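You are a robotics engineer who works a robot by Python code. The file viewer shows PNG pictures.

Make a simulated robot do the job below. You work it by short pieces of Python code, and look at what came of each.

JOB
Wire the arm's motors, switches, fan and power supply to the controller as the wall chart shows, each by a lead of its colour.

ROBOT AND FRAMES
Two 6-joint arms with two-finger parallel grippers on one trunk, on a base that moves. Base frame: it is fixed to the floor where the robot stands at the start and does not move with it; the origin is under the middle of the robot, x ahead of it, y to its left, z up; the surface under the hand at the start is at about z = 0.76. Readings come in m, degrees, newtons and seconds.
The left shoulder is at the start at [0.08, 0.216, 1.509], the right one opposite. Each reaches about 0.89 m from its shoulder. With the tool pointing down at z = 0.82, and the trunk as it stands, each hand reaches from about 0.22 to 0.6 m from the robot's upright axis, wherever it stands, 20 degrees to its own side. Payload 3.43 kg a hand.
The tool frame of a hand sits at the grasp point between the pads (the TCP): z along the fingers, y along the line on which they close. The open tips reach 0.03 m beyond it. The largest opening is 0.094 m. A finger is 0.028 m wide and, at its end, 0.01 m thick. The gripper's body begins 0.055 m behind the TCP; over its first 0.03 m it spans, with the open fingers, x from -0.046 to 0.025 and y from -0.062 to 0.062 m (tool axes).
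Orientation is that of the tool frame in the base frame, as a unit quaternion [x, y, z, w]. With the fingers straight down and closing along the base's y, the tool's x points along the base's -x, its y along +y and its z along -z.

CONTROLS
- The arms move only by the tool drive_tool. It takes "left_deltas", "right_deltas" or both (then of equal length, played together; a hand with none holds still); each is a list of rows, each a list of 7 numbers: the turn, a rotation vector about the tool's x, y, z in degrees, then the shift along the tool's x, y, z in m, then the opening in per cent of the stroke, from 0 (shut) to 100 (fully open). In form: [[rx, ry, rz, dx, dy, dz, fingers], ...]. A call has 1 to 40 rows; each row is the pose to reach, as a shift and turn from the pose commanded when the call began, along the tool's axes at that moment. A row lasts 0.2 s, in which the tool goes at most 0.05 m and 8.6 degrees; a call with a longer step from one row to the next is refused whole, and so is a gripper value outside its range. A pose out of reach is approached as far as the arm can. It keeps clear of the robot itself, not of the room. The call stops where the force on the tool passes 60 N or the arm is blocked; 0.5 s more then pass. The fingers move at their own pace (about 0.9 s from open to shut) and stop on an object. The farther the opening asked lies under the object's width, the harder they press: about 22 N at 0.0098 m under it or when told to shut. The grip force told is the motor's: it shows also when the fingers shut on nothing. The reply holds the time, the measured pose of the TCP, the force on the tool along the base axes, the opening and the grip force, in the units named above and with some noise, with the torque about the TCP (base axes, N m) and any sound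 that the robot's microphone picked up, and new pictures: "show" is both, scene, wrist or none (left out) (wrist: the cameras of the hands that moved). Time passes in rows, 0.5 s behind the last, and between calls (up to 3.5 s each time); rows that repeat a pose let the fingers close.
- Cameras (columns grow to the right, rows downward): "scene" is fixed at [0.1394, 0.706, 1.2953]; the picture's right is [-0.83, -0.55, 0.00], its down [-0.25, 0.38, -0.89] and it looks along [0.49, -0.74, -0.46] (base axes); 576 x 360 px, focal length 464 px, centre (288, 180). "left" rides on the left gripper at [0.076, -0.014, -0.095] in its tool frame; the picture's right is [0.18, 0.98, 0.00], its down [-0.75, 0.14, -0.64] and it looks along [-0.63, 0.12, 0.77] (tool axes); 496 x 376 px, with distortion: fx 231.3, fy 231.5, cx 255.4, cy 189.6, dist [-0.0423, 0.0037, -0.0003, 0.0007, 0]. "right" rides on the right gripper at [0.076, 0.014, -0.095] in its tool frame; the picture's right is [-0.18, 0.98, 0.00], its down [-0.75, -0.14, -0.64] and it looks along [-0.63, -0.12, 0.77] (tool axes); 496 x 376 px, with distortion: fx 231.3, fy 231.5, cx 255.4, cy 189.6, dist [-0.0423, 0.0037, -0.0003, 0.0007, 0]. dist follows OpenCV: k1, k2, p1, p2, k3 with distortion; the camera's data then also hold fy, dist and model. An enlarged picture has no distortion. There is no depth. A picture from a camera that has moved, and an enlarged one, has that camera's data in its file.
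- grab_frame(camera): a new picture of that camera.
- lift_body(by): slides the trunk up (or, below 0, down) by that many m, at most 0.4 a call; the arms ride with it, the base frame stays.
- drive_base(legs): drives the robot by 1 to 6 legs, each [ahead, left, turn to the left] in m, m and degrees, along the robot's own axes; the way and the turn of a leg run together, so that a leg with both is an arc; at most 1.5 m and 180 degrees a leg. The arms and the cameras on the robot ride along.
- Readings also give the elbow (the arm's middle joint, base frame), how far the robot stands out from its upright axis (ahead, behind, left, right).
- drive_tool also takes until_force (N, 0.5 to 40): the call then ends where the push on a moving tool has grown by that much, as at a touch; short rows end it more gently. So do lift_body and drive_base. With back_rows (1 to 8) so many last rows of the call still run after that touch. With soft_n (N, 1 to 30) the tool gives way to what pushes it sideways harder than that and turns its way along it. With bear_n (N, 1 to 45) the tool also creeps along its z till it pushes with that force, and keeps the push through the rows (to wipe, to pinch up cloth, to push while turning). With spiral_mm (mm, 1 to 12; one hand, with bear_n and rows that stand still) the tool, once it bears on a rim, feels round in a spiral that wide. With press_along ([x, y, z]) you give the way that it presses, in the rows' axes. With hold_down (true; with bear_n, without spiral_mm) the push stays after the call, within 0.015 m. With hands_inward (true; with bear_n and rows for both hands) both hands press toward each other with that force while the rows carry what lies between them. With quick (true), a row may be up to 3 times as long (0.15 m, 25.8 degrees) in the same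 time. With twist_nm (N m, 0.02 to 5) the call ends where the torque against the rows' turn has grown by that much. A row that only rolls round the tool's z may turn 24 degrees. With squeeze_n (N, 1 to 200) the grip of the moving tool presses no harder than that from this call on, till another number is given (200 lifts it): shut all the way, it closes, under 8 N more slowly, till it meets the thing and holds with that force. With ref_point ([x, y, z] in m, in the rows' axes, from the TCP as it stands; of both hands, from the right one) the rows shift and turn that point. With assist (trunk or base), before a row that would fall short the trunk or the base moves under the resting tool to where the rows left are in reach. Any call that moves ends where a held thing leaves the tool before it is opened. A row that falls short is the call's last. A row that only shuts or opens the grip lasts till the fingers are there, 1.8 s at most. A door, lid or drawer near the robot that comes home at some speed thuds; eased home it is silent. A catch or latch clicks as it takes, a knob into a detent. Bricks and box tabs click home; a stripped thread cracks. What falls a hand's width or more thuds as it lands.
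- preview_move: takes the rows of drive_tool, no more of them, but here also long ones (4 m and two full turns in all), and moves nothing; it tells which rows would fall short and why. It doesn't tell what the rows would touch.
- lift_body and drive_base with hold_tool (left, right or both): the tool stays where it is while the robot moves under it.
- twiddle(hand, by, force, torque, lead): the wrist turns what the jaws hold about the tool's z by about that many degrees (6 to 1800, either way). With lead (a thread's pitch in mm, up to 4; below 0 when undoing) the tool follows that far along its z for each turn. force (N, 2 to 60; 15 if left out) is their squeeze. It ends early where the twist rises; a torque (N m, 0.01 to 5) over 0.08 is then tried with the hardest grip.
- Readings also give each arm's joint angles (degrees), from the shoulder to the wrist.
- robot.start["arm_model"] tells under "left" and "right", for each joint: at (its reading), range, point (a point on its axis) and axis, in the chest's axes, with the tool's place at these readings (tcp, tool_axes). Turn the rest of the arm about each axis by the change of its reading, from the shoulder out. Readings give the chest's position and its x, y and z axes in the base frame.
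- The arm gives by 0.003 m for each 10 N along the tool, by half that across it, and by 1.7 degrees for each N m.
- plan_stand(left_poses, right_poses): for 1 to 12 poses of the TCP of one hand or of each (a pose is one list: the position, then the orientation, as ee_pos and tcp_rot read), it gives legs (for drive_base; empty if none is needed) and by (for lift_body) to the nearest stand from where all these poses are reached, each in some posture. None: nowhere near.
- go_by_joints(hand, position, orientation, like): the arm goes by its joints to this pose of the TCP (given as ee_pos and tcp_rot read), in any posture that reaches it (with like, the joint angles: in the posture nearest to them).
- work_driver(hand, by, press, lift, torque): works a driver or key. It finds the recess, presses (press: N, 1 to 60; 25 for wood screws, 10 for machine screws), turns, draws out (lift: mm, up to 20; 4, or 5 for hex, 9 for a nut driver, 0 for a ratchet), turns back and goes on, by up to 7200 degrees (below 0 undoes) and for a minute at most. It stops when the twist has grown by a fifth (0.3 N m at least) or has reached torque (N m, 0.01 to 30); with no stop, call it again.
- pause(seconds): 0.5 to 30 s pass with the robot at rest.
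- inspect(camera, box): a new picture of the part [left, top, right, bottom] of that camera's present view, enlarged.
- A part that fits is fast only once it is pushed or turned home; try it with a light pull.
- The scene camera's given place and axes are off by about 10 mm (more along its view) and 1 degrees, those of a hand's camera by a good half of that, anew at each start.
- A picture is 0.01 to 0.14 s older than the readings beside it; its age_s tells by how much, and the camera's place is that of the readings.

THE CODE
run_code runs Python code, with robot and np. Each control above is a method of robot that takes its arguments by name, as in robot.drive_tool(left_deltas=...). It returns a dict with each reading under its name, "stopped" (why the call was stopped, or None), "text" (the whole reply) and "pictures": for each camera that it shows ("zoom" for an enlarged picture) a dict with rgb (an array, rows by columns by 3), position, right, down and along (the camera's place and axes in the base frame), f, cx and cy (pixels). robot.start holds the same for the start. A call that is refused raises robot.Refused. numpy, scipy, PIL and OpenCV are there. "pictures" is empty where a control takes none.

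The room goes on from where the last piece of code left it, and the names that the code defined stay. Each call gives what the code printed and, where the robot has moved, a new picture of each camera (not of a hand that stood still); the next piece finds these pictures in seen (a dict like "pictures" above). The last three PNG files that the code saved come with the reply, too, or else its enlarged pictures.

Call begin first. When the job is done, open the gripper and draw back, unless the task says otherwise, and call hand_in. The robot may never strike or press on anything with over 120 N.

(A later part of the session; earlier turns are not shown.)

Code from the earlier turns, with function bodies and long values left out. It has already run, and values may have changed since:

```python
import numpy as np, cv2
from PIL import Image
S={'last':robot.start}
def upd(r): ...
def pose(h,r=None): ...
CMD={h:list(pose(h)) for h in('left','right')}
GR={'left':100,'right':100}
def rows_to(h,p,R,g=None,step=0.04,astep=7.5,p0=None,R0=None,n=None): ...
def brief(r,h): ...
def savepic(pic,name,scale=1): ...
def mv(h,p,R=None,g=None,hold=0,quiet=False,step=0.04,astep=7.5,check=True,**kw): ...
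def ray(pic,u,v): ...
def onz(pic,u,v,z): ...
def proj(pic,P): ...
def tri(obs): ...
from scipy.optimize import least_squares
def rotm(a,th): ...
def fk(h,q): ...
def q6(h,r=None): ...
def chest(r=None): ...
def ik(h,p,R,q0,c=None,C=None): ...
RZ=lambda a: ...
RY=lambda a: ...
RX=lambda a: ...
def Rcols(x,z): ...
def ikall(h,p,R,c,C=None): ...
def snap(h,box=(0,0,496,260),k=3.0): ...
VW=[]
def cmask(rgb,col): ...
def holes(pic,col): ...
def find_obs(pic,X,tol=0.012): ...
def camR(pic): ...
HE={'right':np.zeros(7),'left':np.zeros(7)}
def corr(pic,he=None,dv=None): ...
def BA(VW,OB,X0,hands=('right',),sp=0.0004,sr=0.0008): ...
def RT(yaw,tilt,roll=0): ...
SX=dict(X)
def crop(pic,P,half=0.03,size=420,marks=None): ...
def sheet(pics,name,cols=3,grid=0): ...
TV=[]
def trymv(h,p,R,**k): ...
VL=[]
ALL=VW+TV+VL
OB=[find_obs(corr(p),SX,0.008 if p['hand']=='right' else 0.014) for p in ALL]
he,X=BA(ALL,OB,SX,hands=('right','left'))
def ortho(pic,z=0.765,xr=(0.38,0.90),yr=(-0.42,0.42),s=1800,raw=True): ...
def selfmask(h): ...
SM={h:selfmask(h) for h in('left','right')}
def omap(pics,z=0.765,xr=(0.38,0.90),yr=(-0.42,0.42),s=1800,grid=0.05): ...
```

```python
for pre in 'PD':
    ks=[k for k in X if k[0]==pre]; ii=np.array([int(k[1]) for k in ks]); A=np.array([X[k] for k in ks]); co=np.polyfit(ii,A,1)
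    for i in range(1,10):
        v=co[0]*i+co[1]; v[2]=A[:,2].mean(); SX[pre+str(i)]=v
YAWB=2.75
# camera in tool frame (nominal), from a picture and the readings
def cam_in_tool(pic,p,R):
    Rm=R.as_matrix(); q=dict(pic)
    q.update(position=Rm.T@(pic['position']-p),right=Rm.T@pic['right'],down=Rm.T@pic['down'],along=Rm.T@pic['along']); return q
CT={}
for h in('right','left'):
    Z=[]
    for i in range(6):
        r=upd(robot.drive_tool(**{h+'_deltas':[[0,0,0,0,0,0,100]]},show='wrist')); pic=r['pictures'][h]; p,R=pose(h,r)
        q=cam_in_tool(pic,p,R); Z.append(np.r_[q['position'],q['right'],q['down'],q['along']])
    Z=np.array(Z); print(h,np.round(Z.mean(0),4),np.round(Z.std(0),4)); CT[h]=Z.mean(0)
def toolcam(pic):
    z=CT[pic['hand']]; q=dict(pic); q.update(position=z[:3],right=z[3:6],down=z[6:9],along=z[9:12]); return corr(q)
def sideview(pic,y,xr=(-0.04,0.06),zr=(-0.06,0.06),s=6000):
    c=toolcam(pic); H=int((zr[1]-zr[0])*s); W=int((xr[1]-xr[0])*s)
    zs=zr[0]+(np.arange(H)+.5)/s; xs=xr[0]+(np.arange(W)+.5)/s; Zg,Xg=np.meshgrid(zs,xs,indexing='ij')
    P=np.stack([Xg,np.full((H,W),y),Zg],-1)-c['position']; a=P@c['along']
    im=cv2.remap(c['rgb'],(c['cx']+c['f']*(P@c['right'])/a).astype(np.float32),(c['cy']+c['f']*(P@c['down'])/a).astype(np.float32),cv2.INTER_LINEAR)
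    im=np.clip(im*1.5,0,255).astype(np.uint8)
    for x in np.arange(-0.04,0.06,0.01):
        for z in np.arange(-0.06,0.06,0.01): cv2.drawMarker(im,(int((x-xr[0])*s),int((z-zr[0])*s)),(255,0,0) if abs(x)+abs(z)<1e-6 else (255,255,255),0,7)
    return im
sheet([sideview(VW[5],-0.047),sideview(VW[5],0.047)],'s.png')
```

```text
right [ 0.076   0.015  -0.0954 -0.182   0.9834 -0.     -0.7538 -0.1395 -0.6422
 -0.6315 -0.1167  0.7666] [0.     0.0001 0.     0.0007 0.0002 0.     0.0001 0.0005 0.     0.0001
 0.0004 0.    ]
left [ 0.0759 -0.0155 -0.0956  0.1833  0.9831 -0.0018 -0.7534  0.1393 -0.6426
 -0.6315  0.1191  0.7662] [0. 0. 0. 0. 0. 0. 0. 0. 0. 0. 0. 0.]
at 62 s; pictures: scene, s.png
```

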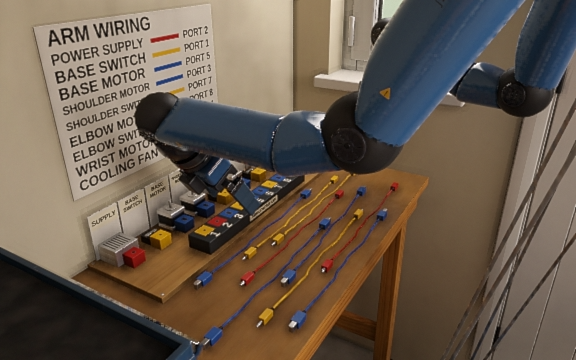

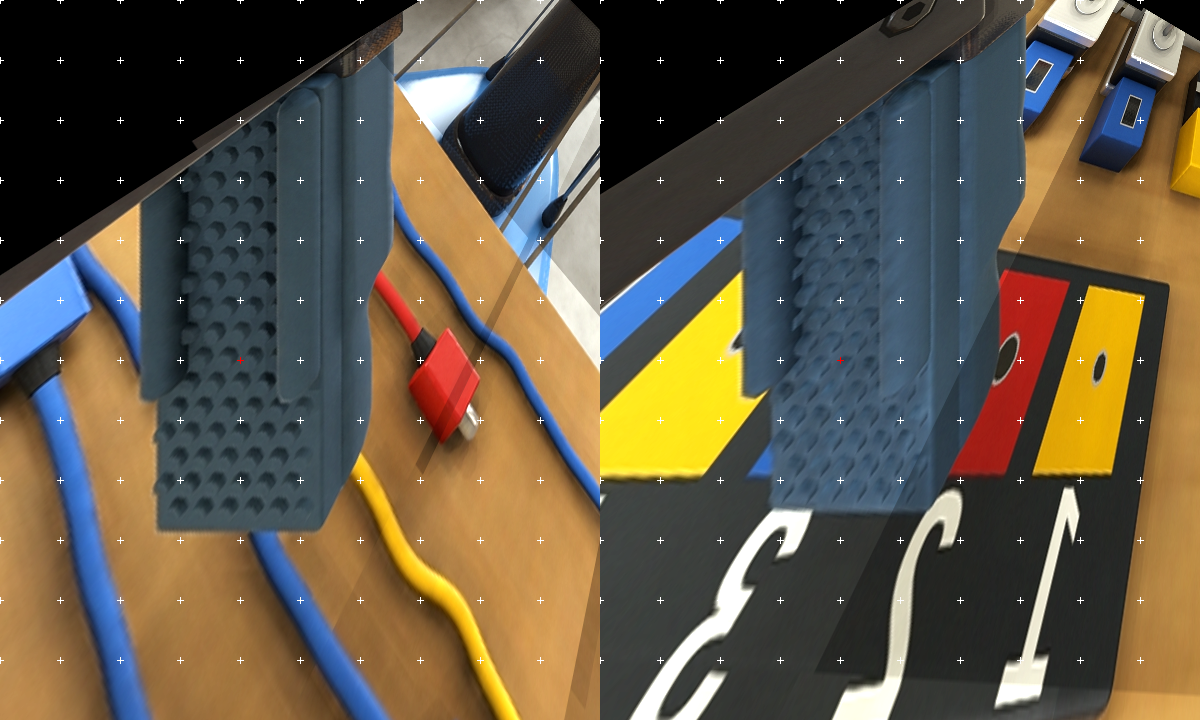

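```python
from scipy import ndimage as ndi
def pmask(rgb,col):
    f=cv2.GaussianBlur(rgb,(0,0),1.0).astype(np.float32)+1; R_,G_,B_=f[...,0],f[...,1],f[...,2]
    if col=='b': m=(B_>1.35*R_)&(B_>1.22*G_)&(B_>25)
    if col=='r': m=(R_>1.75*G_)&(B_>0.62*G_)&(R_>40)
    if col=='y': m=(B_<0.30*G_+0.12*np.maximum(G_-120,0)*3)&(G_>0.66*R_)&(G_<R_)&(R_>60)
    return m
def sdf(m):
    m=m.astype(np.uint8); return cv2.distanceTransform(1-m,cv2.DIST_L2,5)-cv2.distanceTransform(m,cv2.DIST_L2,5)+np.where(m>0,.5,-.5)
def projN(c,P):
    d=np.asarray(P)-c['position']; a=d@c['along']; return np.stack([c['cx']+c['f']*(d@c['right'])/a,c['cy']+c['f']*(d@c['down'])/a],-1)
SG=np.array([[a,b,c] for a in(-1,1) for b in(-1,1) for c in(-1,1)])
def boxpts(cen,Rm,dims,bev=0.0008):
    h=np.array(dims)/2; P=[SG*(h-bev*(1-np.eye(3)[i])) for i in range(3)]
    return cen+np.concatenate(P)@Rm.T
ANG=np.linspace(0,2*np.pi,72,endpoint=False)
def outline(c,P):
    uv=projN(c,P); hull=uv[cv2.convexHull(uv.astype(np.float32),returnPoints=False)[:,0]]; cen=uv.mean(0)
    a=hull-cen; b=np.roll(a,-1,0); e=b-a; n=np.c_[e[:,1],-e[:,0]]; n/=np.linalg.norm(n,axis=1)[:,None]+1e-12; dd=(n*a).sum(1); n*=np.sign(dd)[:,None]; dd=np.abs(dd)
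    dirs=np.c_[np.cos(ANG),np.sin(ANG)]; den=dirs@n.T; t=np.where(den>1e-9,dd/np.maximum(den,1e-9),1e9).min(1)
    return cen+dirs*t[:,None]
def sil_res(c,D,P):
    o=outline(c,P); mmpx=1000*((P.mean(0)-c['position'])@c['along'])/c['f']
    return ndi.map_coordinates(D,[o[:,1],o[:,0]],order=1,mode='nearest')*mmpx
def draw(c,P,col=(0,255,0),im=None):
    im=c['rgb'].copy() if im is None else im; uv=projN(c,P); cv2.polylines(im,[np.round(cv2.convexHull(uv.astype(np.float32))*8).astype(np.int32)],True,col,1,cv2.LINE_AA,3); return im
def visible(pic,P,mg=45):
    c=corr(pic); 
    if (P-c['position'])@c['along']<0.03: return False
    u,v=projN(c,P); H,W=pic['rgb'].shape[:2]
    if not(mg<u<W-mg and mg+20<v<H-mg): return False
    return not SM[pic['hand']][max(0,int(v-mg)):int(v+mg),max(0,int(u-mg)):int(u+mg)].any()
LEADS={1:('b',(0.649,0.223),(0.667,-0.161)),2:('y',(0.629,0.111),(0.647,-0.272)),3:('y',(0.608,0.041),(0.626,-0.343)),4:('r',(0.584,0.179),(0.597,-0.204)),5:('b',(0.539,0.325),(0.557,-0.06)),6:('b',(0.521,0.132),(0.558,-0.249)),7:('y',(0.497,0.241),(0.515,-0.141)),8:('r',(0.480,0.066),(0.498,-0.32)),9:('b',(0.448,0.219),(0.467,-0.164))}
ims=[]
for n,e in [(1,1),(1,2),(5,2),(2,1),(3,1),(7,2),(4,1),(4,2),(8,1)]:
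    col=LEADS[n][0]; P=np.r_[LEADS[n][e],0.763]; cs=[crop(p,P,half=0.03,size=240) for p in ALL if visible(p,P)]
    Ds=[sdf(pmask(c['rgb'],col)) for c in cs]
    def f(x): 
        Pp=boxpts(x[:3],RZ(np.degrees(x[3])).as_matrix(),x[4:]); return np.concatenate([sil_res(c,D,Pp) for c,D in zip(cs,Ds)])
    s=least_squares(f,np.r_[P,np.radians(92.7),0.026,0.014,0.013],loss='cauchy',f_scale=0.5,x_scale=[1e-3]*3+[0.03]+[1e-3]*3,diff_step=1e-4)
    x=s.x; print(n,e,col,len(cs),np.round(x[:3],4),round(np.degrees(x[3]),1),np.round(x[4:]*1e3,1),'bottom',round(x[2]-x[6]/2,4),round(np.median(np.abs(s.fun)),2))
    for c in cs[:4]:
        im=c['rgb'].copy(); m=pmask(im,col); im[m^ndi.binary_erosion(m)]=(255,0,255); ims.append(draw(c,boxpts(x[:3],RZ(np.degrees(x[3])).as_matrix(),x[4:]),im=im))
sheet(ims,'s.png',cols=7)
```

```text
1 1 b 5 [0.6478 0.2225 0.767 ] 92.5 [25.8 16.  12.2] bottom 0.7609 0.34
1 2 b 7 [ 0.6662 -0.161   0.7659] 92.6 [25.2 15.6 12.9] bottom 0.7594 0.31
5 2 b 3 [ 0.5566 -0.0594  0.7607] 92.7 [26.5 16.2  5.7] bottom 0.7579 0.42
2 1 y 8 [0.6283 0.1115 0.7653] 93.1 [25.6 12.3 12.3] bottom 0.7591 0.39
3 1 y 5 [0.6092 0.0408 0.7708] 91.9 [25.9 12.2  1.6] bottom 0.77 0.32
7 2 y 2 [ 0.5185 -0.1367  0.7739] 93.3 [21.  11.7  3.9] bottom 0.772 0.33
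4 1 r 6 [0.5828 0.1785 0.7711] 92.2 [26.8 13.3  1.6] bottom 0.7703 0.33
4 2 r 3 [ 0.5955 -0.2042  0.7638] 94.2 [26.8  9.4  8.4] bottom 0.7596 0.41
8 1 r 2 [0.4799 0.0658 0.7724] 92.8 [26.6 12.9  1. ] bottom 0.7719 0.13
at 62 s; pictures: s.png
```

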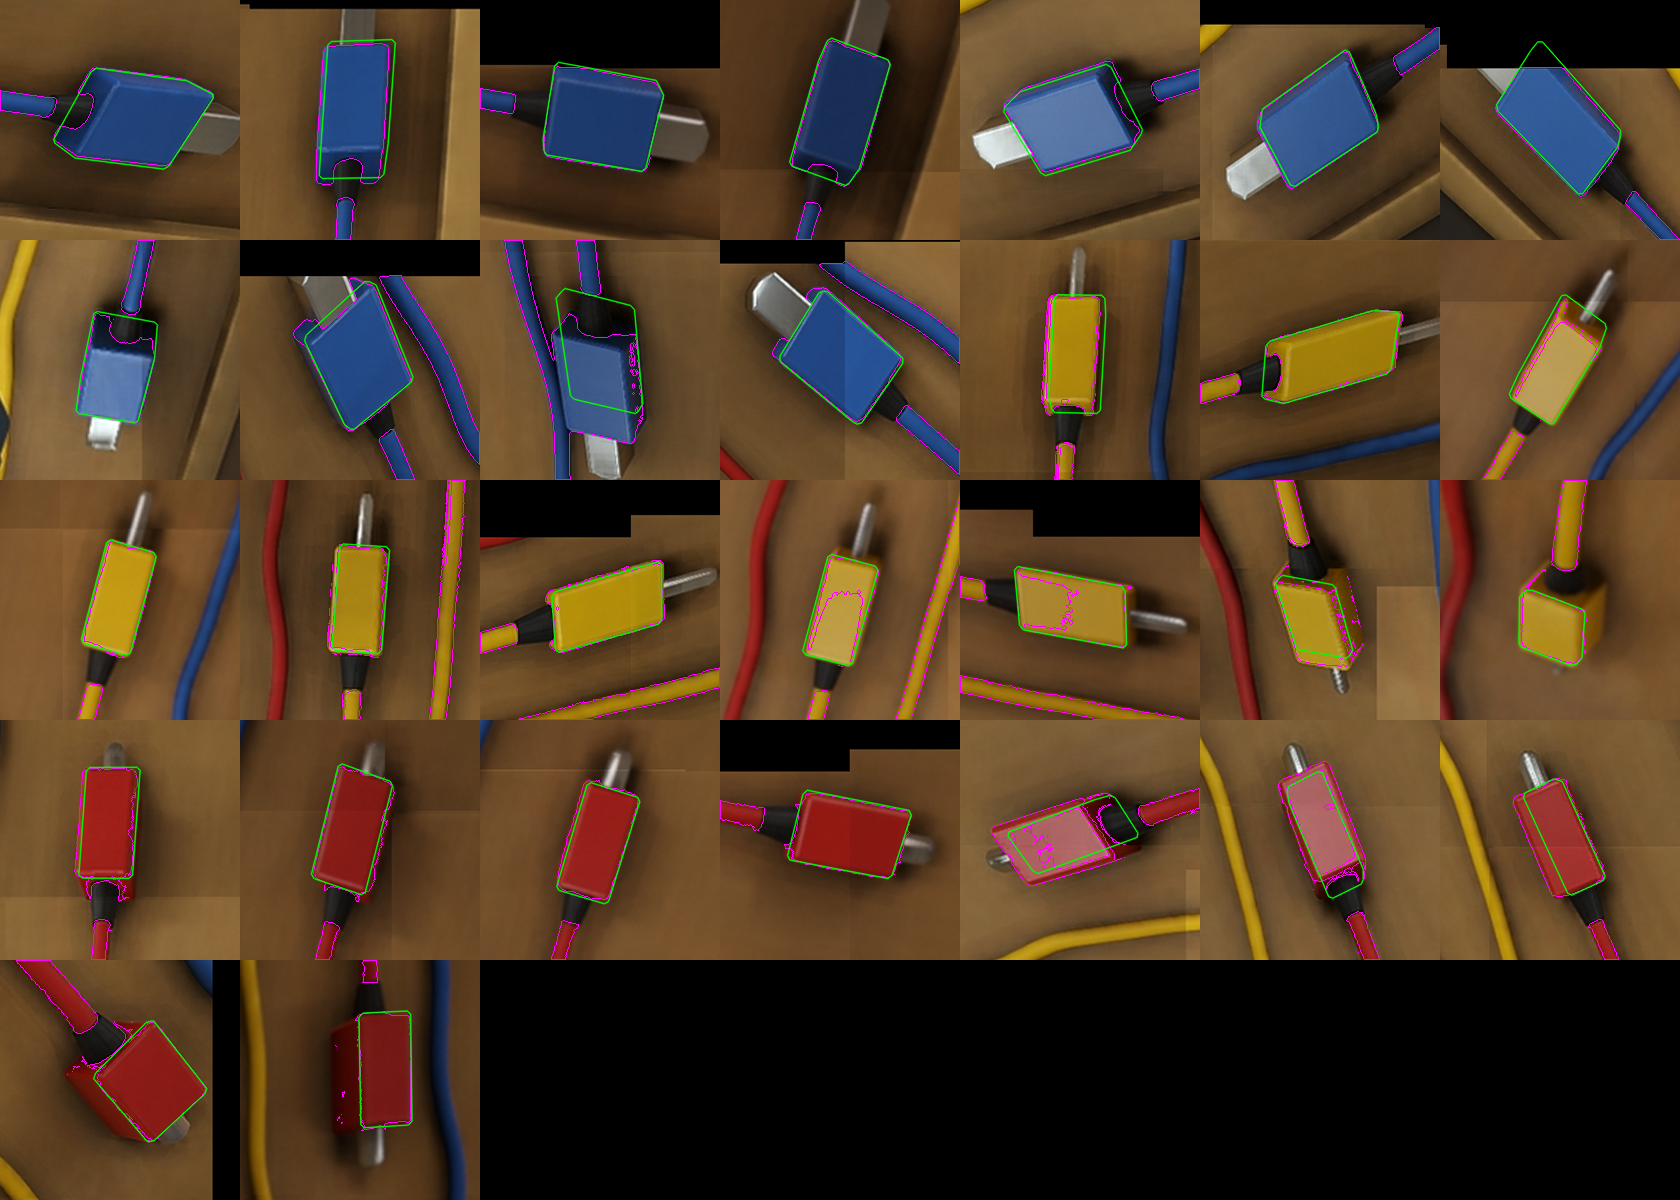

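```python
def rest(h,n=2,**kw):
    return upd(robot.drive_tool(**{h+'_deltas':[[0,0,0,0,0,0,GR[h]]]*n},**kw))
def go(h,p=None,R=None,g=None,fine=True,step=0.04,astep=7.5,quiet=False,hold=2,**kw):
    CMD[h]=list(pose(h))
    p=CMD[h][0] if p is None else np.array(p,float); R=CMD[h][1] if R is None else R
    r=mv(h,p,R,g=g,hold=hold,quiet=True,step=step,astep=astep,**kw)
    if fine and not r['stopped']:
        for i in range(3):
            p1,R1=pose(h)
            if np.linalg.norm(p1-p)<0.0005 and (R1.inv()*R).magnitude()<np.radians(0.3): break
            CMD[h]=[p1,R1]; r=mv(h,p,R,hold=1,quiet=True,check=False)
    if not quiet: brief(r,h)
    return r
go('left',[0.60,0.18,0.94],RT(0,10),fine=False)
go('right',[0.64,-0.12,0.92],RT(0,40),g=25)
go('left',[0.57,0.09,0.96],RT(-90,25))
pv=snap('left',k=2); savepic(pv,'a.png')
r=robot.inspect(camera='scene',box=[200,20,420,200])
```

```text
left t=64.8 p [0.5991 0.1813 0.9407] z [ 0.173 -0.004 -0.985] y [ 0.002  1.    -0.004] F [-1.3, -0.1, 0.3] w 0.0937 gf 0.0 stop: None
right t=68.8 p [ 0.6409 -0.1202  0.9213] z [ 0.639  0.001 -0.769] y [0.001 1.    0.003] F [-0.2, -1.3, 0.2] w 0.0239 gf 0.1 stop: None
left t=73.4 p [0.5697 0.0896 0.9601] z [-0.    -0.42  -0.908] y [ 1.    -0.001  0.   ] F [0.6, -0.7, 0.7] w 0.0937 gf 0.0 stop: None
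at 73 s; pictures: scene, right, left, a.png
```

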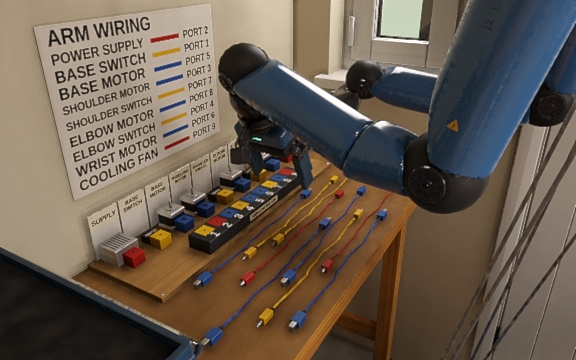

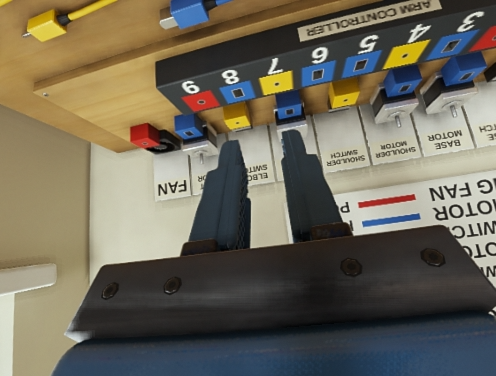

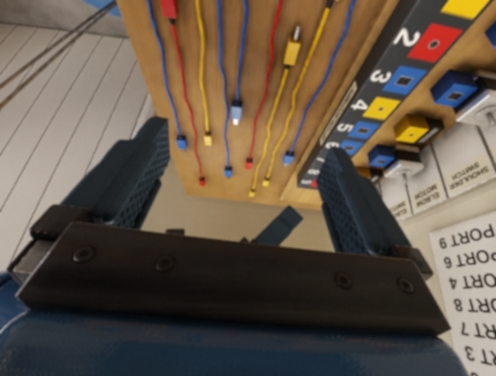

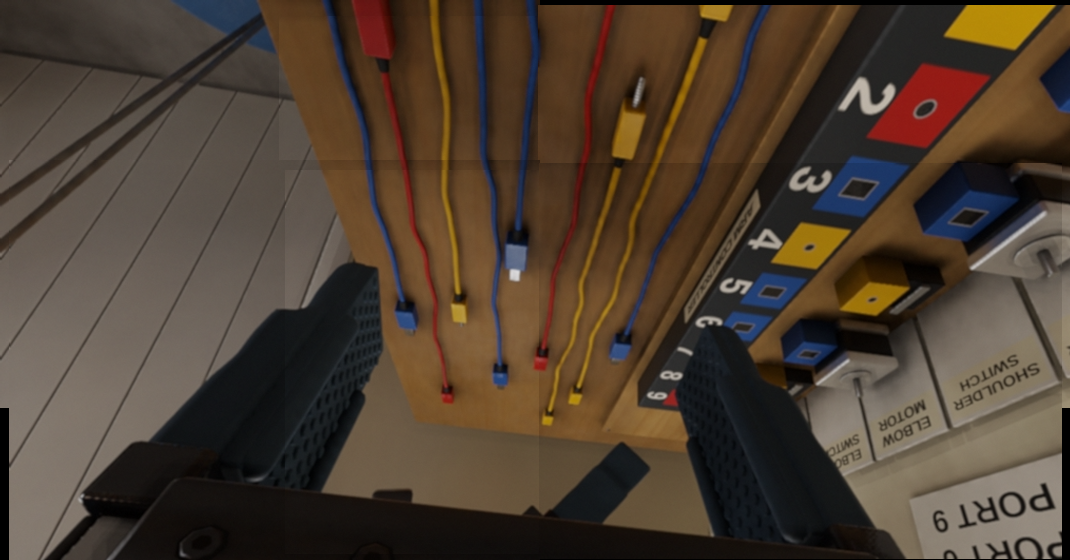

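```python
go('left',[0.575,0.08,0.99],RT(-90,58))
pv=snap('left',box=(120,0,380,260),k=3); savepic(pv,'a.png')
c=corr(pv); p,R=pose('right'); c2=cam_in_tool(c,p,R)
def planeview(c,y,xr=(-0.09,0.13),zr=(-0.2,0.04),s=3500):
    H=int((zr[1]-zr[0])*s); W=int((xr[1]-xr[0])*s)
    zs=zr[0]+(np.arange(H)+.5)/s; xs=xr[0]+(np.arange(W)+.5)/s; Zg,Xg=np.meshgrid(zs,xs,indexing='ij')
    P=np.stack([Xg,np.full((H,W),y),Zg],-1)-c['position']; a=P@c['along']
    im=cv2.remap(c['rgb'],(c['cx']+c['f']*(P@c['right'])/a).astype(np.float32),(c['cy']+c['f']*(P@c['down'])/a).astype(np.float32),cv2.INTER_LINEAR)
    im=np.clip(im*1.5,0,255).astype(np.uint8)
    for x in np.arange(-0.1,0.14,0.02):
        for z in np.arange(-0.2,0.06,0.02): cv2.drawMarker(im,(int((x-xr[0])*s),int((z-zr[0])*s)),(255,0,0) if abs(x)+abs(z)<1e-6 else (255,255,255),0,7)
    return im
sheet([planeview(c2,0.015),planeview(c2,0.05)],'s.png')
```

```text
left t=76.6 p [0.5752 0.0804 0.9898] z [ 0.005 -0.847 -0.531] y [ 1.     0.008 -0.003] F [0.5, 0.3, 0.2] w 0.0937 gf 0.0 stop: None
at 77 s; pictures: scene, left, a.png, s.png
```

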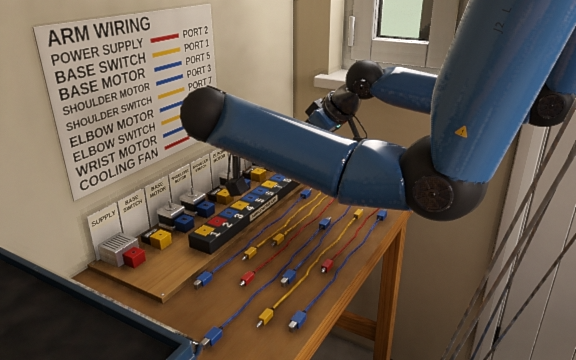

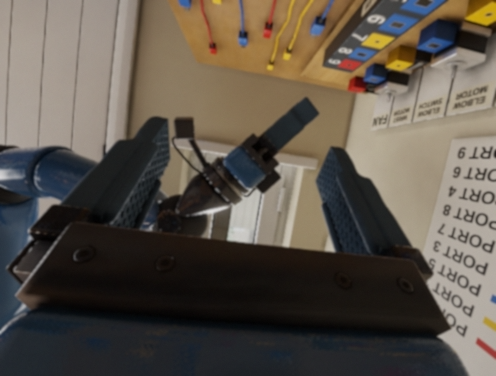

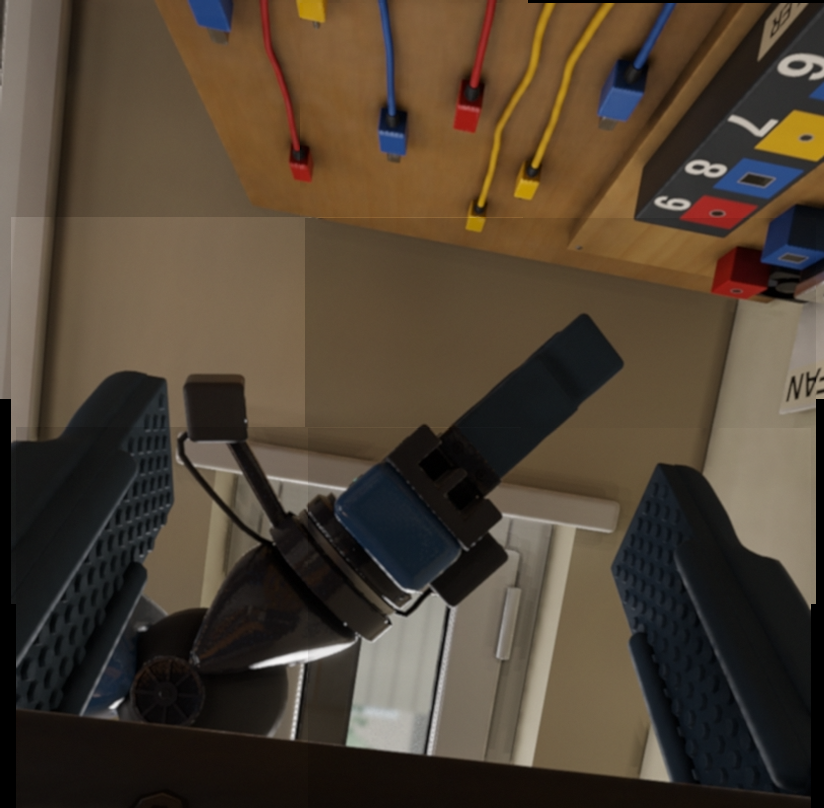

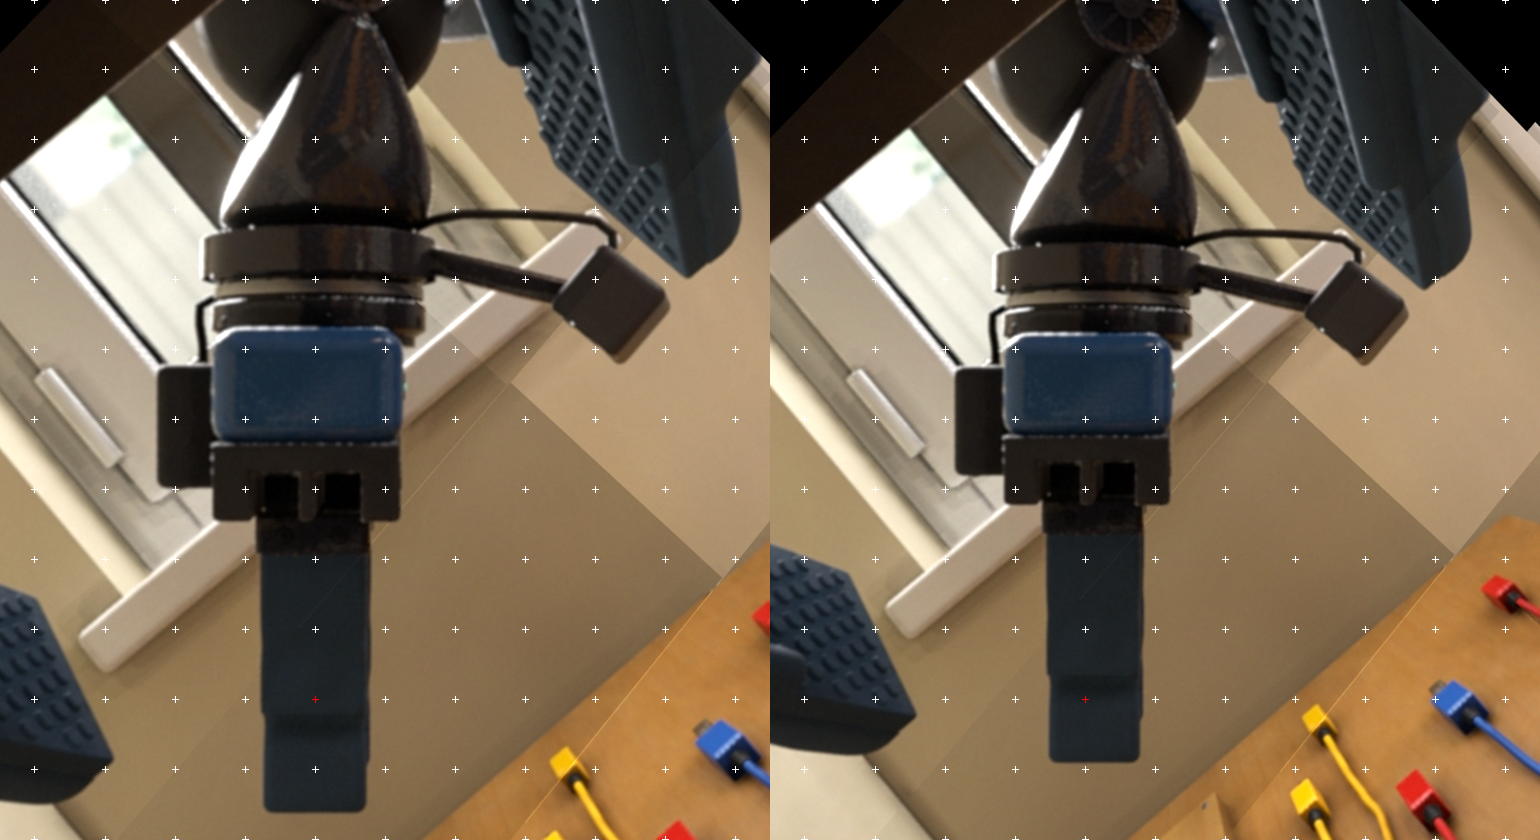

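```python
ZT=0.760
DIM={'b':(0.026,0.016,0.0125),'y':(0.026,0.012,0.012),'r':(0.026,0.013,0.013)}
PIN={'b':(0.014,0.008,0.012),'y':(0.014,0.0035,0.0035),'r':(0.0095,0.0055,0.0055)}
def pmask(rgb,col):
    f=cv2.GaussianBlur(rgb,(0,0),1.0).astype(np.float32)+1; R_,G_,B_=f[...,0],f[...,1],f[...,2]
    if col=='b': return (B_>1.3*R_)&(B_>1.2*G_)&(B_>22)&((B_>1.55*G_)|(B_>120))
    hh=(G_-B_)/np.maximum(R_-B_,1); ss=(R_-B_)/R_
    if col=='r': return (hh<0.22)&(R_>1.3*G_)&(R_>35)
    wood=(hh>0.3)&(hh<0.65)&(ss>0.35)&(ss<0.8)
    hw,sw=(np.median(hh[wood]),np.median(ss[wood])) if wood.sum()>500 else (0.5,0.62)
    return ((hh-hw)/0.25+(ss-sw)/0.3>0.6)&(ss>0.45)&(R_>50)&(hh>hw-0.03)
def zoomat(h,P,half=0.03,size=450):
    r=robot.grab_frame(camera=h); pic=r['pictures'][h]; pic['hand']=h; c=corr(pic); u,v=proj(c,P)
    hp=half/((P-c['position'])@c['along'])*c['f']*1.05; hh=min(max(hp,376/12),187); hw=hh*496/376
    u=np.clip(u,hw,496-hw); v=np.clip(v,hh,376-hh)
    z=robot.inspect(camera=h,box=[int(u-hw),int(v-hh),int(u+hw),int(v+hh)])['pictures']['zoom']; z['hand']=h
    return crop(z,np.array(P),half,size)
def pinpts(cen,Rm,col):
    return boxpts(cen+Rm[:,0]*(DIM[col][0]+PIN[col][0])/2,Rm,PIN[col],bev=0.001)
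def fit_lying(cs,col,P,psi,dims=None,z=None):
    dims=dims or DIM[col]; z=ZT+dims[2]/2 if z is None else z
    Ds=[sdf(pmask(c['rgb'],col)) for c in cs]
    def f(x):
        Pp=boxpts(np.r_[x[:2],z],RZ(np.degrees(x[2])).as_matrix(),dims); return np.concatenate([sil_res(c,D,Pp) for c,D in zip(cs,Ds)])
    best=None
    for dx,dy,da in [(0,0,0),(.003,0,0),(-.003,0,0),(0,.004,0),(0,-.004,0),(0,0,.25),(0,0,-.25)]:
        x=np.r_[P[0]+dx,P[1]+dy,np.radians(psi)+da]
        for fs in (1.5,0.4):
            s=least_squares(lambda d:f(x+d),np.zeros(3),loss='cauchy',f_scale=fs,x_scale=[1e-3,1e-3,.05],jac=lambda d:np.array([(f(x+d+e)-f(x+d-e))/(2*e.sum()) for e in np.diag([1e-4,1e-4,5e-3])]).T,max_nfev=25); x=x+s.x
        if best is None or s.cost<best[0]: best=(s.cost,x,np.median(np.abs(s.fun)))
    x=best[1]; cen=np.r_[x[:2],z]; Rm=RZ(np.degrees(x[2])).as_matrix()
    ims=[]
    for c in cs:
        im=c['rgb'].copy(); m=pmask(im,col); im[m^ndi.binary_erosion(m)]=(255,0,255); draw(c,boxpts(cen,Rm,dims),im=im); draw(c,pinpts(cen,Rm,col),im=im,col=(0,255,255)); ims.append(im)
    print('plug at',np.round(cen,4),'psi %.1f res %.2f'%(np.degrees(x[2]),best[2]))
    return cen,np.degrees(x[2]),ims
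def pickpose(cen,psi,al,hc=0.0012,mg=0.002,zt=None):
    a=np.radians(al); d=np.array([np.cos(np.radians(psi)),np.sin(np.radians(psi)),0])
    uf=0.014*np.sin(a)+0.030*np.cos(a)+mg; vz=0.014*np.cos(a)+0.030*np.sin(a)
    p=np.array(cen)+d*(0.013-uf); p[2]=(ZT if zt is None else zt)+hc+vz
    return p,RT(psi-180,-(90-al))
UP=np.array([0,0,1.])
go('right',[0.56,-0.30,0.93],RT(0,20),g=50,fine=False)
go('left',[0.60,0.18,0.93],RT(-87.5,0),g=50,fine=False)
cen,psi=np.array([0.6478,0.2225,0.766]),92.5
p,R=pickpose(cen,psi,45); go('left',p+0.05*UP,R)
c=zoomat('left',cen); cen,psi,ims=fit_lying([c],'b',cen,psi); sheet(ims,'s.png')
```

```text
right t=78.4 p [ 0.5597 -0.3017  0.9303] z [ 0.344  0.001 -0.939] y [-0.008  1.    -0.001] F [-0.1, -0.5, 0.6] w 0.0466 gf 0.0 stop: None
left t=80.4 p [0.6014 0.1784 0.9303] z [ 0.008  0.    -1.   ] y [0.999 0.048 0.008] F [0.3, -0.6, 0.0] w 0.0471 gf 0.0 stop: None
left t=84.0 p [0.6512 0.2001 0.8424] z [-0.033  0.712 -0.702] y [0.999 0.048 0.002] F [0.4, 0.3, -0.6] w 0.0471 gf 0.2 stop: None
plug at [0.6464 0.223  0.7662] psi 92.9 res 0.26
at 84 s; pictures: scene, right, left, s.png
```

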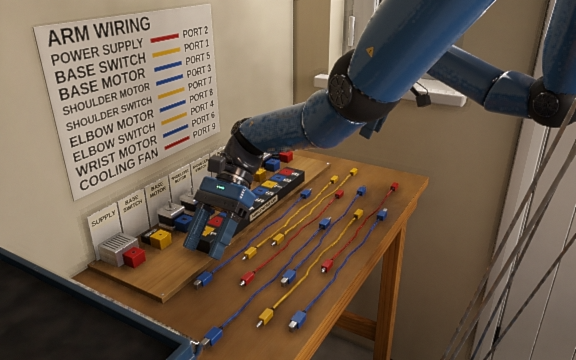

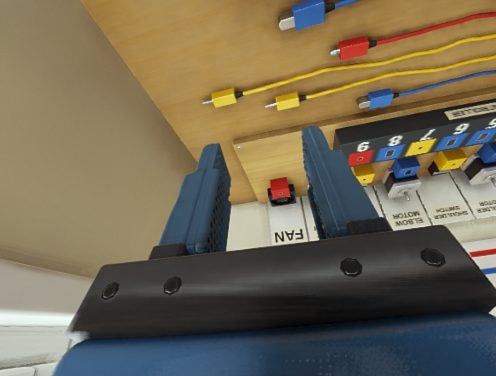

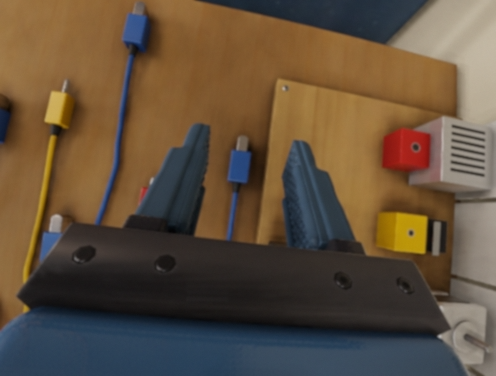

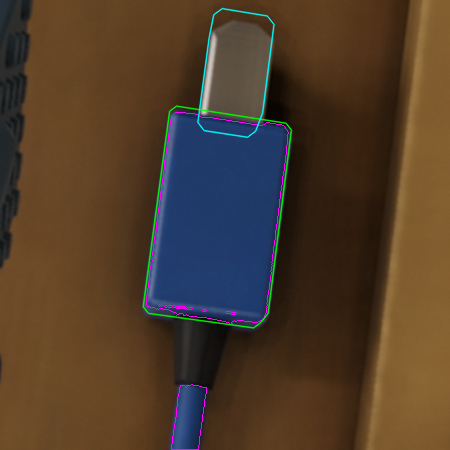

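```python
for i in range(3): r=rest('left',1); print(r['clock'],r['left_ee_pos'],r['left_tcp_rot'],r['chest position'])
CMD['left']=list(pose('left')); p,R=pickpose(cen,psi,45); print('target',p+0.03*UP,R.as_quat())
mv('left',p+0.03*UP,R)
for i in range(10): r=rest('left',1); print(r['clock'],r['left_ee_pos'],r['left_tcp_rot'],r['chest position'])
```

```text
84.3 [0.6509, 0.2003, 0.8426] [0.636, 0.668, 0.267, -0.279] [0.1001, 0.0005, 1.4296]
84.6 [0.6512, 0.2002, 0.8425] [0.636, 0.668, 0.267, -0.279] [0.1005, 0.0002, 1.4296]
84.9 [0.651, 0.2003, 0.8426] [0.636, 0.668, 0.267, -0.279] [0.1003, 0.0004, 1.4296]
target [0.6474466  0.20286651 0.8223127 ] [ 0.63656546  0.66958032  0.26367405 -0.27734925]
left t=85.6 p [0.6469 0.2042 0.8226] z [-0.034  0.704 -0.709] y [ 0.999  0.048 -0.   ] F [0.2, -0.5, -0.3] w 0.0471 gf 0.0 stop: None
85.8 [0.6464, 0.2043, 0.8229] [0.638, 0.669, 0.263, -0.276] [0.1, -0.0001, 1.4286]
86.1 [0.6466, 0.2042, 0.8227] [0.638, 0.669, 0.263, -0.276] [0.1004, -0.0002, 1.4286]
86.7 [0.6464, 0.2042, 0.8224] [0.638, 0.669, 0.263, -0.276] [0.1003, -0.0002, 1.4286]
86.9 [0.6466, 0.2042, 0.8224] [0.638, 0.669, 0.263, -0.276] [0.1003, -0.0002, 1.4286]
87.2 [0.6466, 0.2042, 0.8225] [0.638, 0.669, 0.263, -0.276] [0.1002, -0.0002, 1.4286]
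87.5 [0.6466, 0.2042, 0.8225] [0.638, 0.669, 0.263, -0.276] [0.1003, -0.0002, 1.4286]
87.8 [0.6466, 0.2042, 0.8225] [0.638, 0.669, 0.263, -0.276] [0.1003, -0.0002, 1.4286]
88.1 [0.6466, 0.2042, 0.8225] [0.638, 0.669, 0.263, -0.276] [0.1003, -0.0002, 1.4286]
88.4 [0.6466, 0.2042, 0.8225] [0.638, 0.669, 0.263, -0.276] [0.1003, -0.0002, 1.4286]
88.7 [0.6466, 0.2042, 0.8225] [0.638, 0.669, 0.263, -0.276] [0.1003, -0.0002, 1.4286]
at 89 s; pictures: scene, left
```

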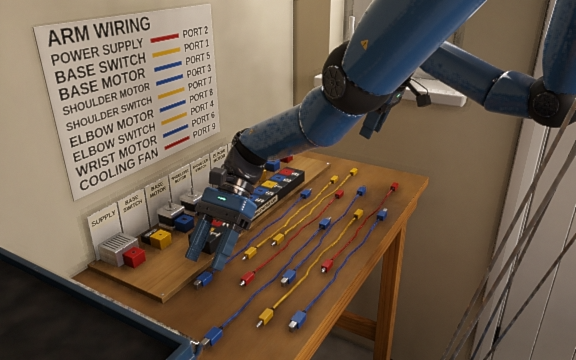

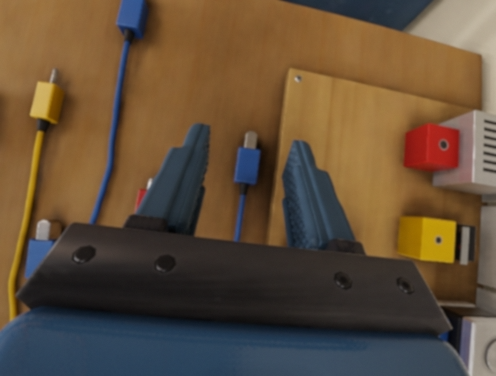

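```python
def nudge(h,d,n=1,hold=1,**kw):
    p,R=pose(h); dl=R.inv().apply(d)
    rows=[[0,0,0,*map(float,dl*(i+1)/n),GR[h]] for i in range(n)]; rows+=[rows[-1]]*hold
    return upd(robot.drive_tool(**{h+'_deltas':rows},**kw))
for ax in (0,1):
    p0=pose('left')[0]; cum=0
    for s in [1,1,1,-1,-1,-1,-1,-1,1,1]:
        d=np.zeros(3); d[ax]=s*0.001; cum+=s; r=nudge('left',d)
        print(ax,cum,r['clock'],np.round((np.array(r['left_ee_pos'])-p0)*1e3,1),r['left_tcp_rot'],r['left_joint angles'])
```

```text
0 1 89.3 [ 0.3 -0.8 -0.8] [0.638, 0.669, 0.263, -0.276] [-18.3, 35.2, 0.0, 25.8, -41.5, -83.0, -55.4]
0 2 89.7 [ 0.4 -0.8 -0.6] [0.638, 0.669, 0.263, -0.276] [-18.3, 35.2, 0.0, 25.9, -41.5, -83.0, -55.4]
0 3 90.5 [ 2.2 -0.2 -0.1] [0.638, 0.669, 0.263, -0.276] [-18.3, 36.1, 0.0, 24.2, -41.6, -82.4, -55.0]
0 2 91.0 [ 2.6 -1.3 -0.7] [0.638, 0.669, 0.263, -0.276] [-18.2, 36.0, 0.0, 24.4, -41.6, -82.4, -55.0]
0 1 91.7 [ 0.1 -1.8 -0.5] [0.638, 0.669, 0.263, -0.276] [-18.3, 35.1, 0.0, 26.2, -41.5, -83.2, -55.6]
0 0 92.3 [-1.1 -0.1 -0.2] [0.638, 0.669, 0.263, -0.276] [-18.3, 34.2, 0.0, 27.9, -41.4, -83.8, -56.1]
0 -1 93.0 [-2.1  0.5 -0.3] [0.638, 0.669, 0.263, -0.276] [-18.3, 34.0, 0.0, 28.2, -41.4, -83.8, -56.1]
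0 -2 93.5 [-2.3 -0.6 -0.7] [0.638, 0.669, 0.263, -0.276] [-18.4, 34.0, 0.0, 28.2, -41.3, -83.9, -56.1]
0 -1 94.2 [-1.3 -1.  -0.3] [0.638, 0.669, 0.263, -0.276] [-18.3, 34.3, 0.0, 27.7, -41.4, -83.7, -56.0]
0 0 94.9 [ 0.3 -1.7 -0.1] [0.638, 0.669, 0.263, -0.276] [-18.4, 34.7, 0.0, 26.9, -41.4, -83.5, -55.7]
1 1 95.5 [-0.3  1.   0.1] [0.638, 0.669, 0.263, -0.276] [-18.3, 34.5, 0.0, 27.2, -41.4, -83.5, -55.9]
1 2 96.1 [-0.7  3.4 -0.2] [0.638, 0.669, 0.263, -0.276] [-18.1, 34.4, 0.0, 27.5, -41.5, -83.5, -56.1]
1 3 96.5 [ 0.   4.  -0.3] [0.638, 0.669, 0.263, -0.276] [-18.0, 34.2, 0.0, 27.8, -41.5, -83.6, -56.2]
1 2 97.0 [-0.1  4.  -0.3] [0.638, 0.669, 0.263, -0.276] [-18.0, 34.2, 0.0, 27.8, -41.5, -83.6, -56.2]
1 1 97.5 [-0.6  1.6 -1.2] [0.638, 0.669, 0.263, -0.276] [-18.2, 34.5, 0.0, 27.2, -41.5, -83.4, -55.9]
1 0 98.3 [ 0.   0.8 -1.1] [0.638, 0.669, 0.263, -0.276] [-18.3, 34.7, 0.0, 26.9, -41.4, -83.4, -55.8]
1 -1 98.8 [0.  0.  0.5] [0.638, 0.669, 0.263, -0.276] [-18.4, 34.6, 0.0, 27.2, -41.4, -83.6, -55.8]
1 -2 99.4 [ 0.2 -0.3 -0.1] [0.638, 0.669, 0.263, -0.276] [-18.5, 35.3, 0.0, 25.6, -41.4, -83.1, -55.2]
1 -1 99.9 [-0.6 -0.3 -0.6] [0.638, 0.669, 0.263, -0.276] [-18.4, 35.1, 0.0, 26.1, -41.4, -83.2, -55.4]
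1 0 100.5 [-0.1  1.9 -0.9] [0.638, 0.669, 0.263, -0.276] [-18.3, 34.8, 0.0, 26.7, -41.4, -83.3, -55.7]
at 100 s; pictures: scene
```

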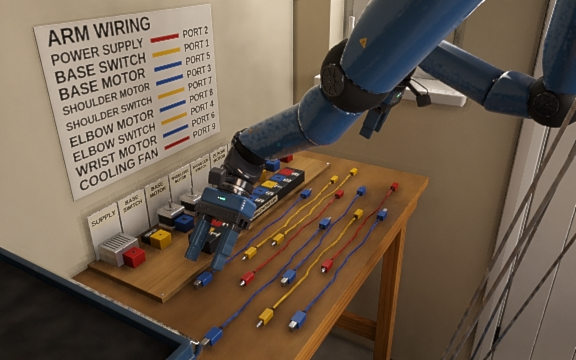

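```python
def fine_to(h,p,R=None,tol=0.0006,it=6,gain=0.7,atol=0.7):
    for i in range(it):
        p1,R1=pose(h); e=np.array(p)-p1; rv=np.zeros(3) if R is None else (R1.inv()*R).as_rotvec(degrees=True)
        if np.linalg.norm(rv)<atol: rv*=0
        if np.linalg.norm(e)<tol and not rv.any(): break
        row=[*map(float,rv*0.8),*map(float,R1.inv().apply(e*gain)),GR[h]]
        r=upd(robot.drive_tool(**{h+'_deltas':[row]*4}))
        if r['stopped']: print('!!',r['stopped']); break
    return np.array(p)-pose(h)[0]
def go(h,p=None,R=None,g=None,fine=True,step=0.04,astep=7.5,quiet=False,hold=3,tol=0.0006,**kw):
    CMD[h]=list(pose(h))
    p=CMD[h][0] if p is None else np.array(p,float); R=CMD[h][1] if R is None else R
    r=mv(h,p,R,g=g,hold=hold,quiet=True,step=step,astep=astep,**kw)
    if fine and not r['stopped']:
        e=fine_to(h,p,R,tol=tol)
        if np.linalg.norm(e)>1.5*tol: print('  residual',np.round(e*1e3,1))
    if not quiet: brief(S['last'],h)
    return S['last']
def pct(w): return float(np.clip(w/0.094*100,0,100))
p,R=pickpose(cen,psi,45)
go('left',p+0.02*UP,R,g=pct(0.024))
c=zoomat('left',cen); cen,psi,ims=fit_lying([c],'b',cen,psi)
p,R=pickpose(cen,psi,45)
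go('left',p+0.002*UP,R,step=0.006)
F0=rest('left',3)['left_mean force']; print(F0)
r=nudge('left',[0,0,-0.006],n=12,hold=0,until_force=3); print(r['text'])
```

```text
Traceback (most recent call last):
  File "code29", line 22, in <module>
    go('left',p+0.02*UP,R,g=pct(0.024))
    ~~^^^^^^^^^^^^^^^^^^^^^^^^^^^^^^^^^
  File "code29", line 14, in go
    r=mv(h,p,R,g=g,hold=hold,quiet=True,step=step,astep=astep,**kw)
  File "code4", line 13, in mv
    raise RuntimeError('preview: '+t)
RuntimeError: preview: left hand would fall short: row 1, 2, 3, 4 (row 1: the arm is stretched; short by 0.004 m and 0.0 degrees; the last pose is in reach with the trunk moved by -0.1 m; with assist the robot looks for a place from which the rows are in reach)
at 100 s; pictures: scene
```

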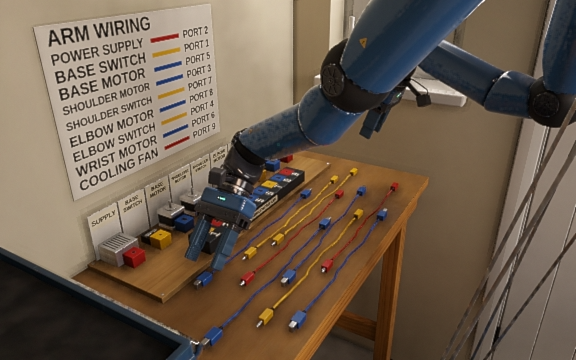

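```python
r=upd(robot.lift_body(by=-0.08,hold_tool='both')); print(r['stopped'],r['chest position'],q6('left'),q6('right'))
go('left',p+0.02*UP,R,g=pct(0.024))
c=zoomat('left',cen); cen,psi,ims=fit_lying([c],'b',cen,psi)
p,R=pickpose(cen,psi,45)
go('left',p+0.002*UP,R,step=0.006)
F0=rest('left',3)['left_mean force']; print(F0)
r=nudge('left',[0,0,-0.006],n=12,hold=0,until_force=3); print(r['text'])
```

```text
None [0.1005, -0.0005, 1.3489] [ -18.2   24.9   59.5  -42.  -100.5  -71. ] [  15.7   -0.6  122.7    5.7 -102.6  -13.9]
  residual [ 0.5 -0.4  1. ]
left t=108.7 p [0.6469 0.2033 0.8113] z [-0.041  0.703 -0.71 ] y [ 0.998  0.057 -0.001] F [-0.7, 0.0, 0.5] w 0.0243 gf 0.0 stop: None
plug at [0.6468 0.2242 0.7662] psi 92.0 res 0.29
  residual [-0.3  0.8  1. ]
left t=115.4 p [0.6478 0.2033 0.7933] z [-0.023  0.712 -0.702] y [0.999 0.034 0.002] F [0.5, 0.3, -0.5] w 0.0242 gf 0.1 stop: None
[0.16, 0.11, 0.01]
clock: 118.3
left_ee_pos: [0.6487, 0.2044, 0.7897]
left_tcp_rot: [0.64, 0.664, 0.269, -0.278]
left_wrist_force: [0.1, 1.3, 1.2]
left_torque: [0.04, -0.02, -0.03]
left_gripper_width: 0.0242
left_gripper_force: 0.0
left_joint angles: [-18.4, 26.8, 0.0, 50.3, -42.1, -94.9, -66.4]
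left_elbow: [0.363, 0.1527, 1.0428]
right_ee_pos: [0.5602, -0.3026, 0.9293]
right_tcp_rot: [-0.004, 0.985, 0.001, 0.175]
right_wrist_force: [-0.2, 0.3, 0.1]
right_torque: [0.0, -0.03, -0.04]
right_gripper_width: 0.0466
right_gripper_force: 0.1
right_joint angles: [15.7, -0.7, 0.0, 122.6, 5.7, -102.5, -13.9]
right_elbow: [0.2131, -0.2239, 0.9842]
left joints allow a turn about the tool's z of: [100.0, -230.0]
trunk travel left (down, up): [-0.68, 0.16]
robot x, y, heading: [0.1004, -0.0023, -0.0]
stands out: [0.603, 0.377, 0.304, 0.351]
chest position: [0.1003, -0.0005, 1.3489]
chest axes: [[1.0, 0.0, -0.0001], [0.0, 1.0, 0.0], [0.0001, 0.0, 1.0]]
stopped in row 8 (left hand): the force on the tool changed by as much as was asked; the commanded pose now lies on the row's line, as far along as the tool got
at 118 s; pictures: scene, left, 411_zoom.png
```

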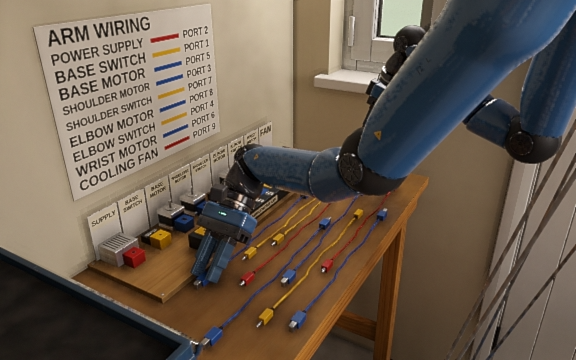

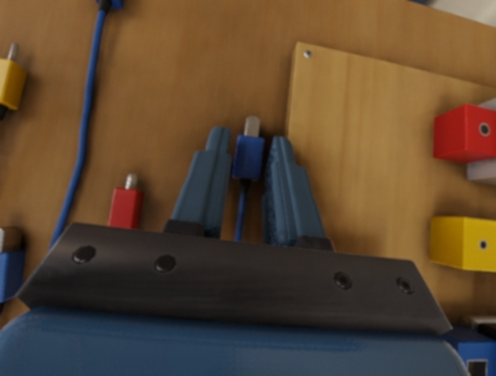

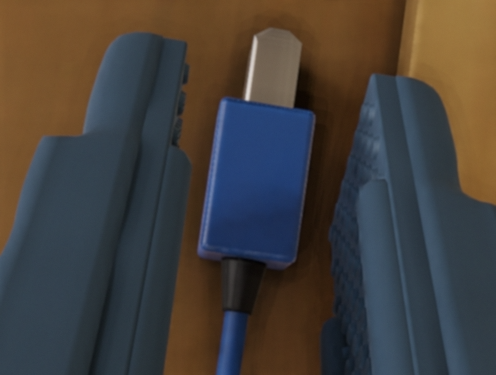

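```python
def grip(h,g,n=1,**kw):
    GR[h]=g; r=upd(robot.drive_tool(**{h+'_deltas':[[0,0,0,0,0,0,g]]*n},**kw)); return r
def toolpose_from(c):
    # tool pose in the base frame that belongs to a corrected picture
    h=c['hand']; t=toolcam(dict(hand=h,f=1.)); Rt=camR(t); Rw=camR(c); Rm=Rw@Rt.T
    return c['position']-Rm@t['position'],Rm
nudge('left',[0,0,0.001],hold=2); brief(S['last'],'left')
grip('left',0); r=rest('left',4); brief(r,'left'); print(r['left_mean force'])
c=zoomat('left',cen); cen2,psi2,ims=fit_lying([c],'b',cen,psi)
tp,tR=toolpose_from(c); print(tp,pose('left')[0])
HELD={'left':dict(col='b',c=tR.T@(cen2-tp),R=tR.T@RZ(psi2).as_matrix())}; print(HELD)
nudge('left',[0,0,0.04],n=4,hold=2); brief(S['last'],'left')
def heldw(h,tp=None,tR=None):
    if tp is None: tp,tR=pose(h); tR=tR.as_matrix()
    H=HELD[h]; return tp+tR@H['c'],tR@H['R']
def heldview(h,half=0.03,size=450):
    c=zoomat(h,heldw(h)[0]+0.006*heldw(h)[1][:,0],half,size); cw,Rw=heldw(h,*toolpose_from(c)); col=HELD[h]['col']
    im=draw(c,boxpts(cw,Rw,DIM[col])); draw(c,pinpts(cw,Rw,col),im=im,col=(0,255,255)); return c,im
c,im=heldview('left'); sheet(ims+[im],'s.png')
```

```text
left t=119.0 p [0.6475 0.2038 0.7916] z [-0.025  0.713 -0.701] y [0.999 0.036 0.001] F [-0.1, 0.1, 0.7] w 0.0242 gf 0.0 stop: None
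left t=120.7 p [0.6478 0.2038 0.7917] z [-0.025  0.713 -0.701] y [0.999 0.036 0.001] F [0.2, 0.4, 0.2] w 0.015 gf 21.7 stop: None
[0.08, 0.01, -0.01]
plug at [0.6509 0.2249 0.7662] psi 104.8 res 0.59
[0.64908756 0.20515052 0.79212684] [0.6478 0.2038 0.7917]
{'left': {'col': 'b', 'c': array([-0.00458877,  0.002503  ,  0.03219657]), 'R': array([[ 6.84887551e-01, -1.55191773e-01,  7.11930162e-01],
       [-2.21027131e-01, -9.75267659e-01,  3.54162471e-05],
       [ 6.94316966e-01, -1.57380137e-01, -7.02250271e-01]])}}
left t=122.0 p [0.6483 0.2027 0.8314] z [-0.024  0.713 -0.701] y [0.999 0.034 0.   ] F [0.6, 0.1, -0.8] w 0.015 gf 22.3 stop: None
at 122 s; pictures: scene, left, s.png
```

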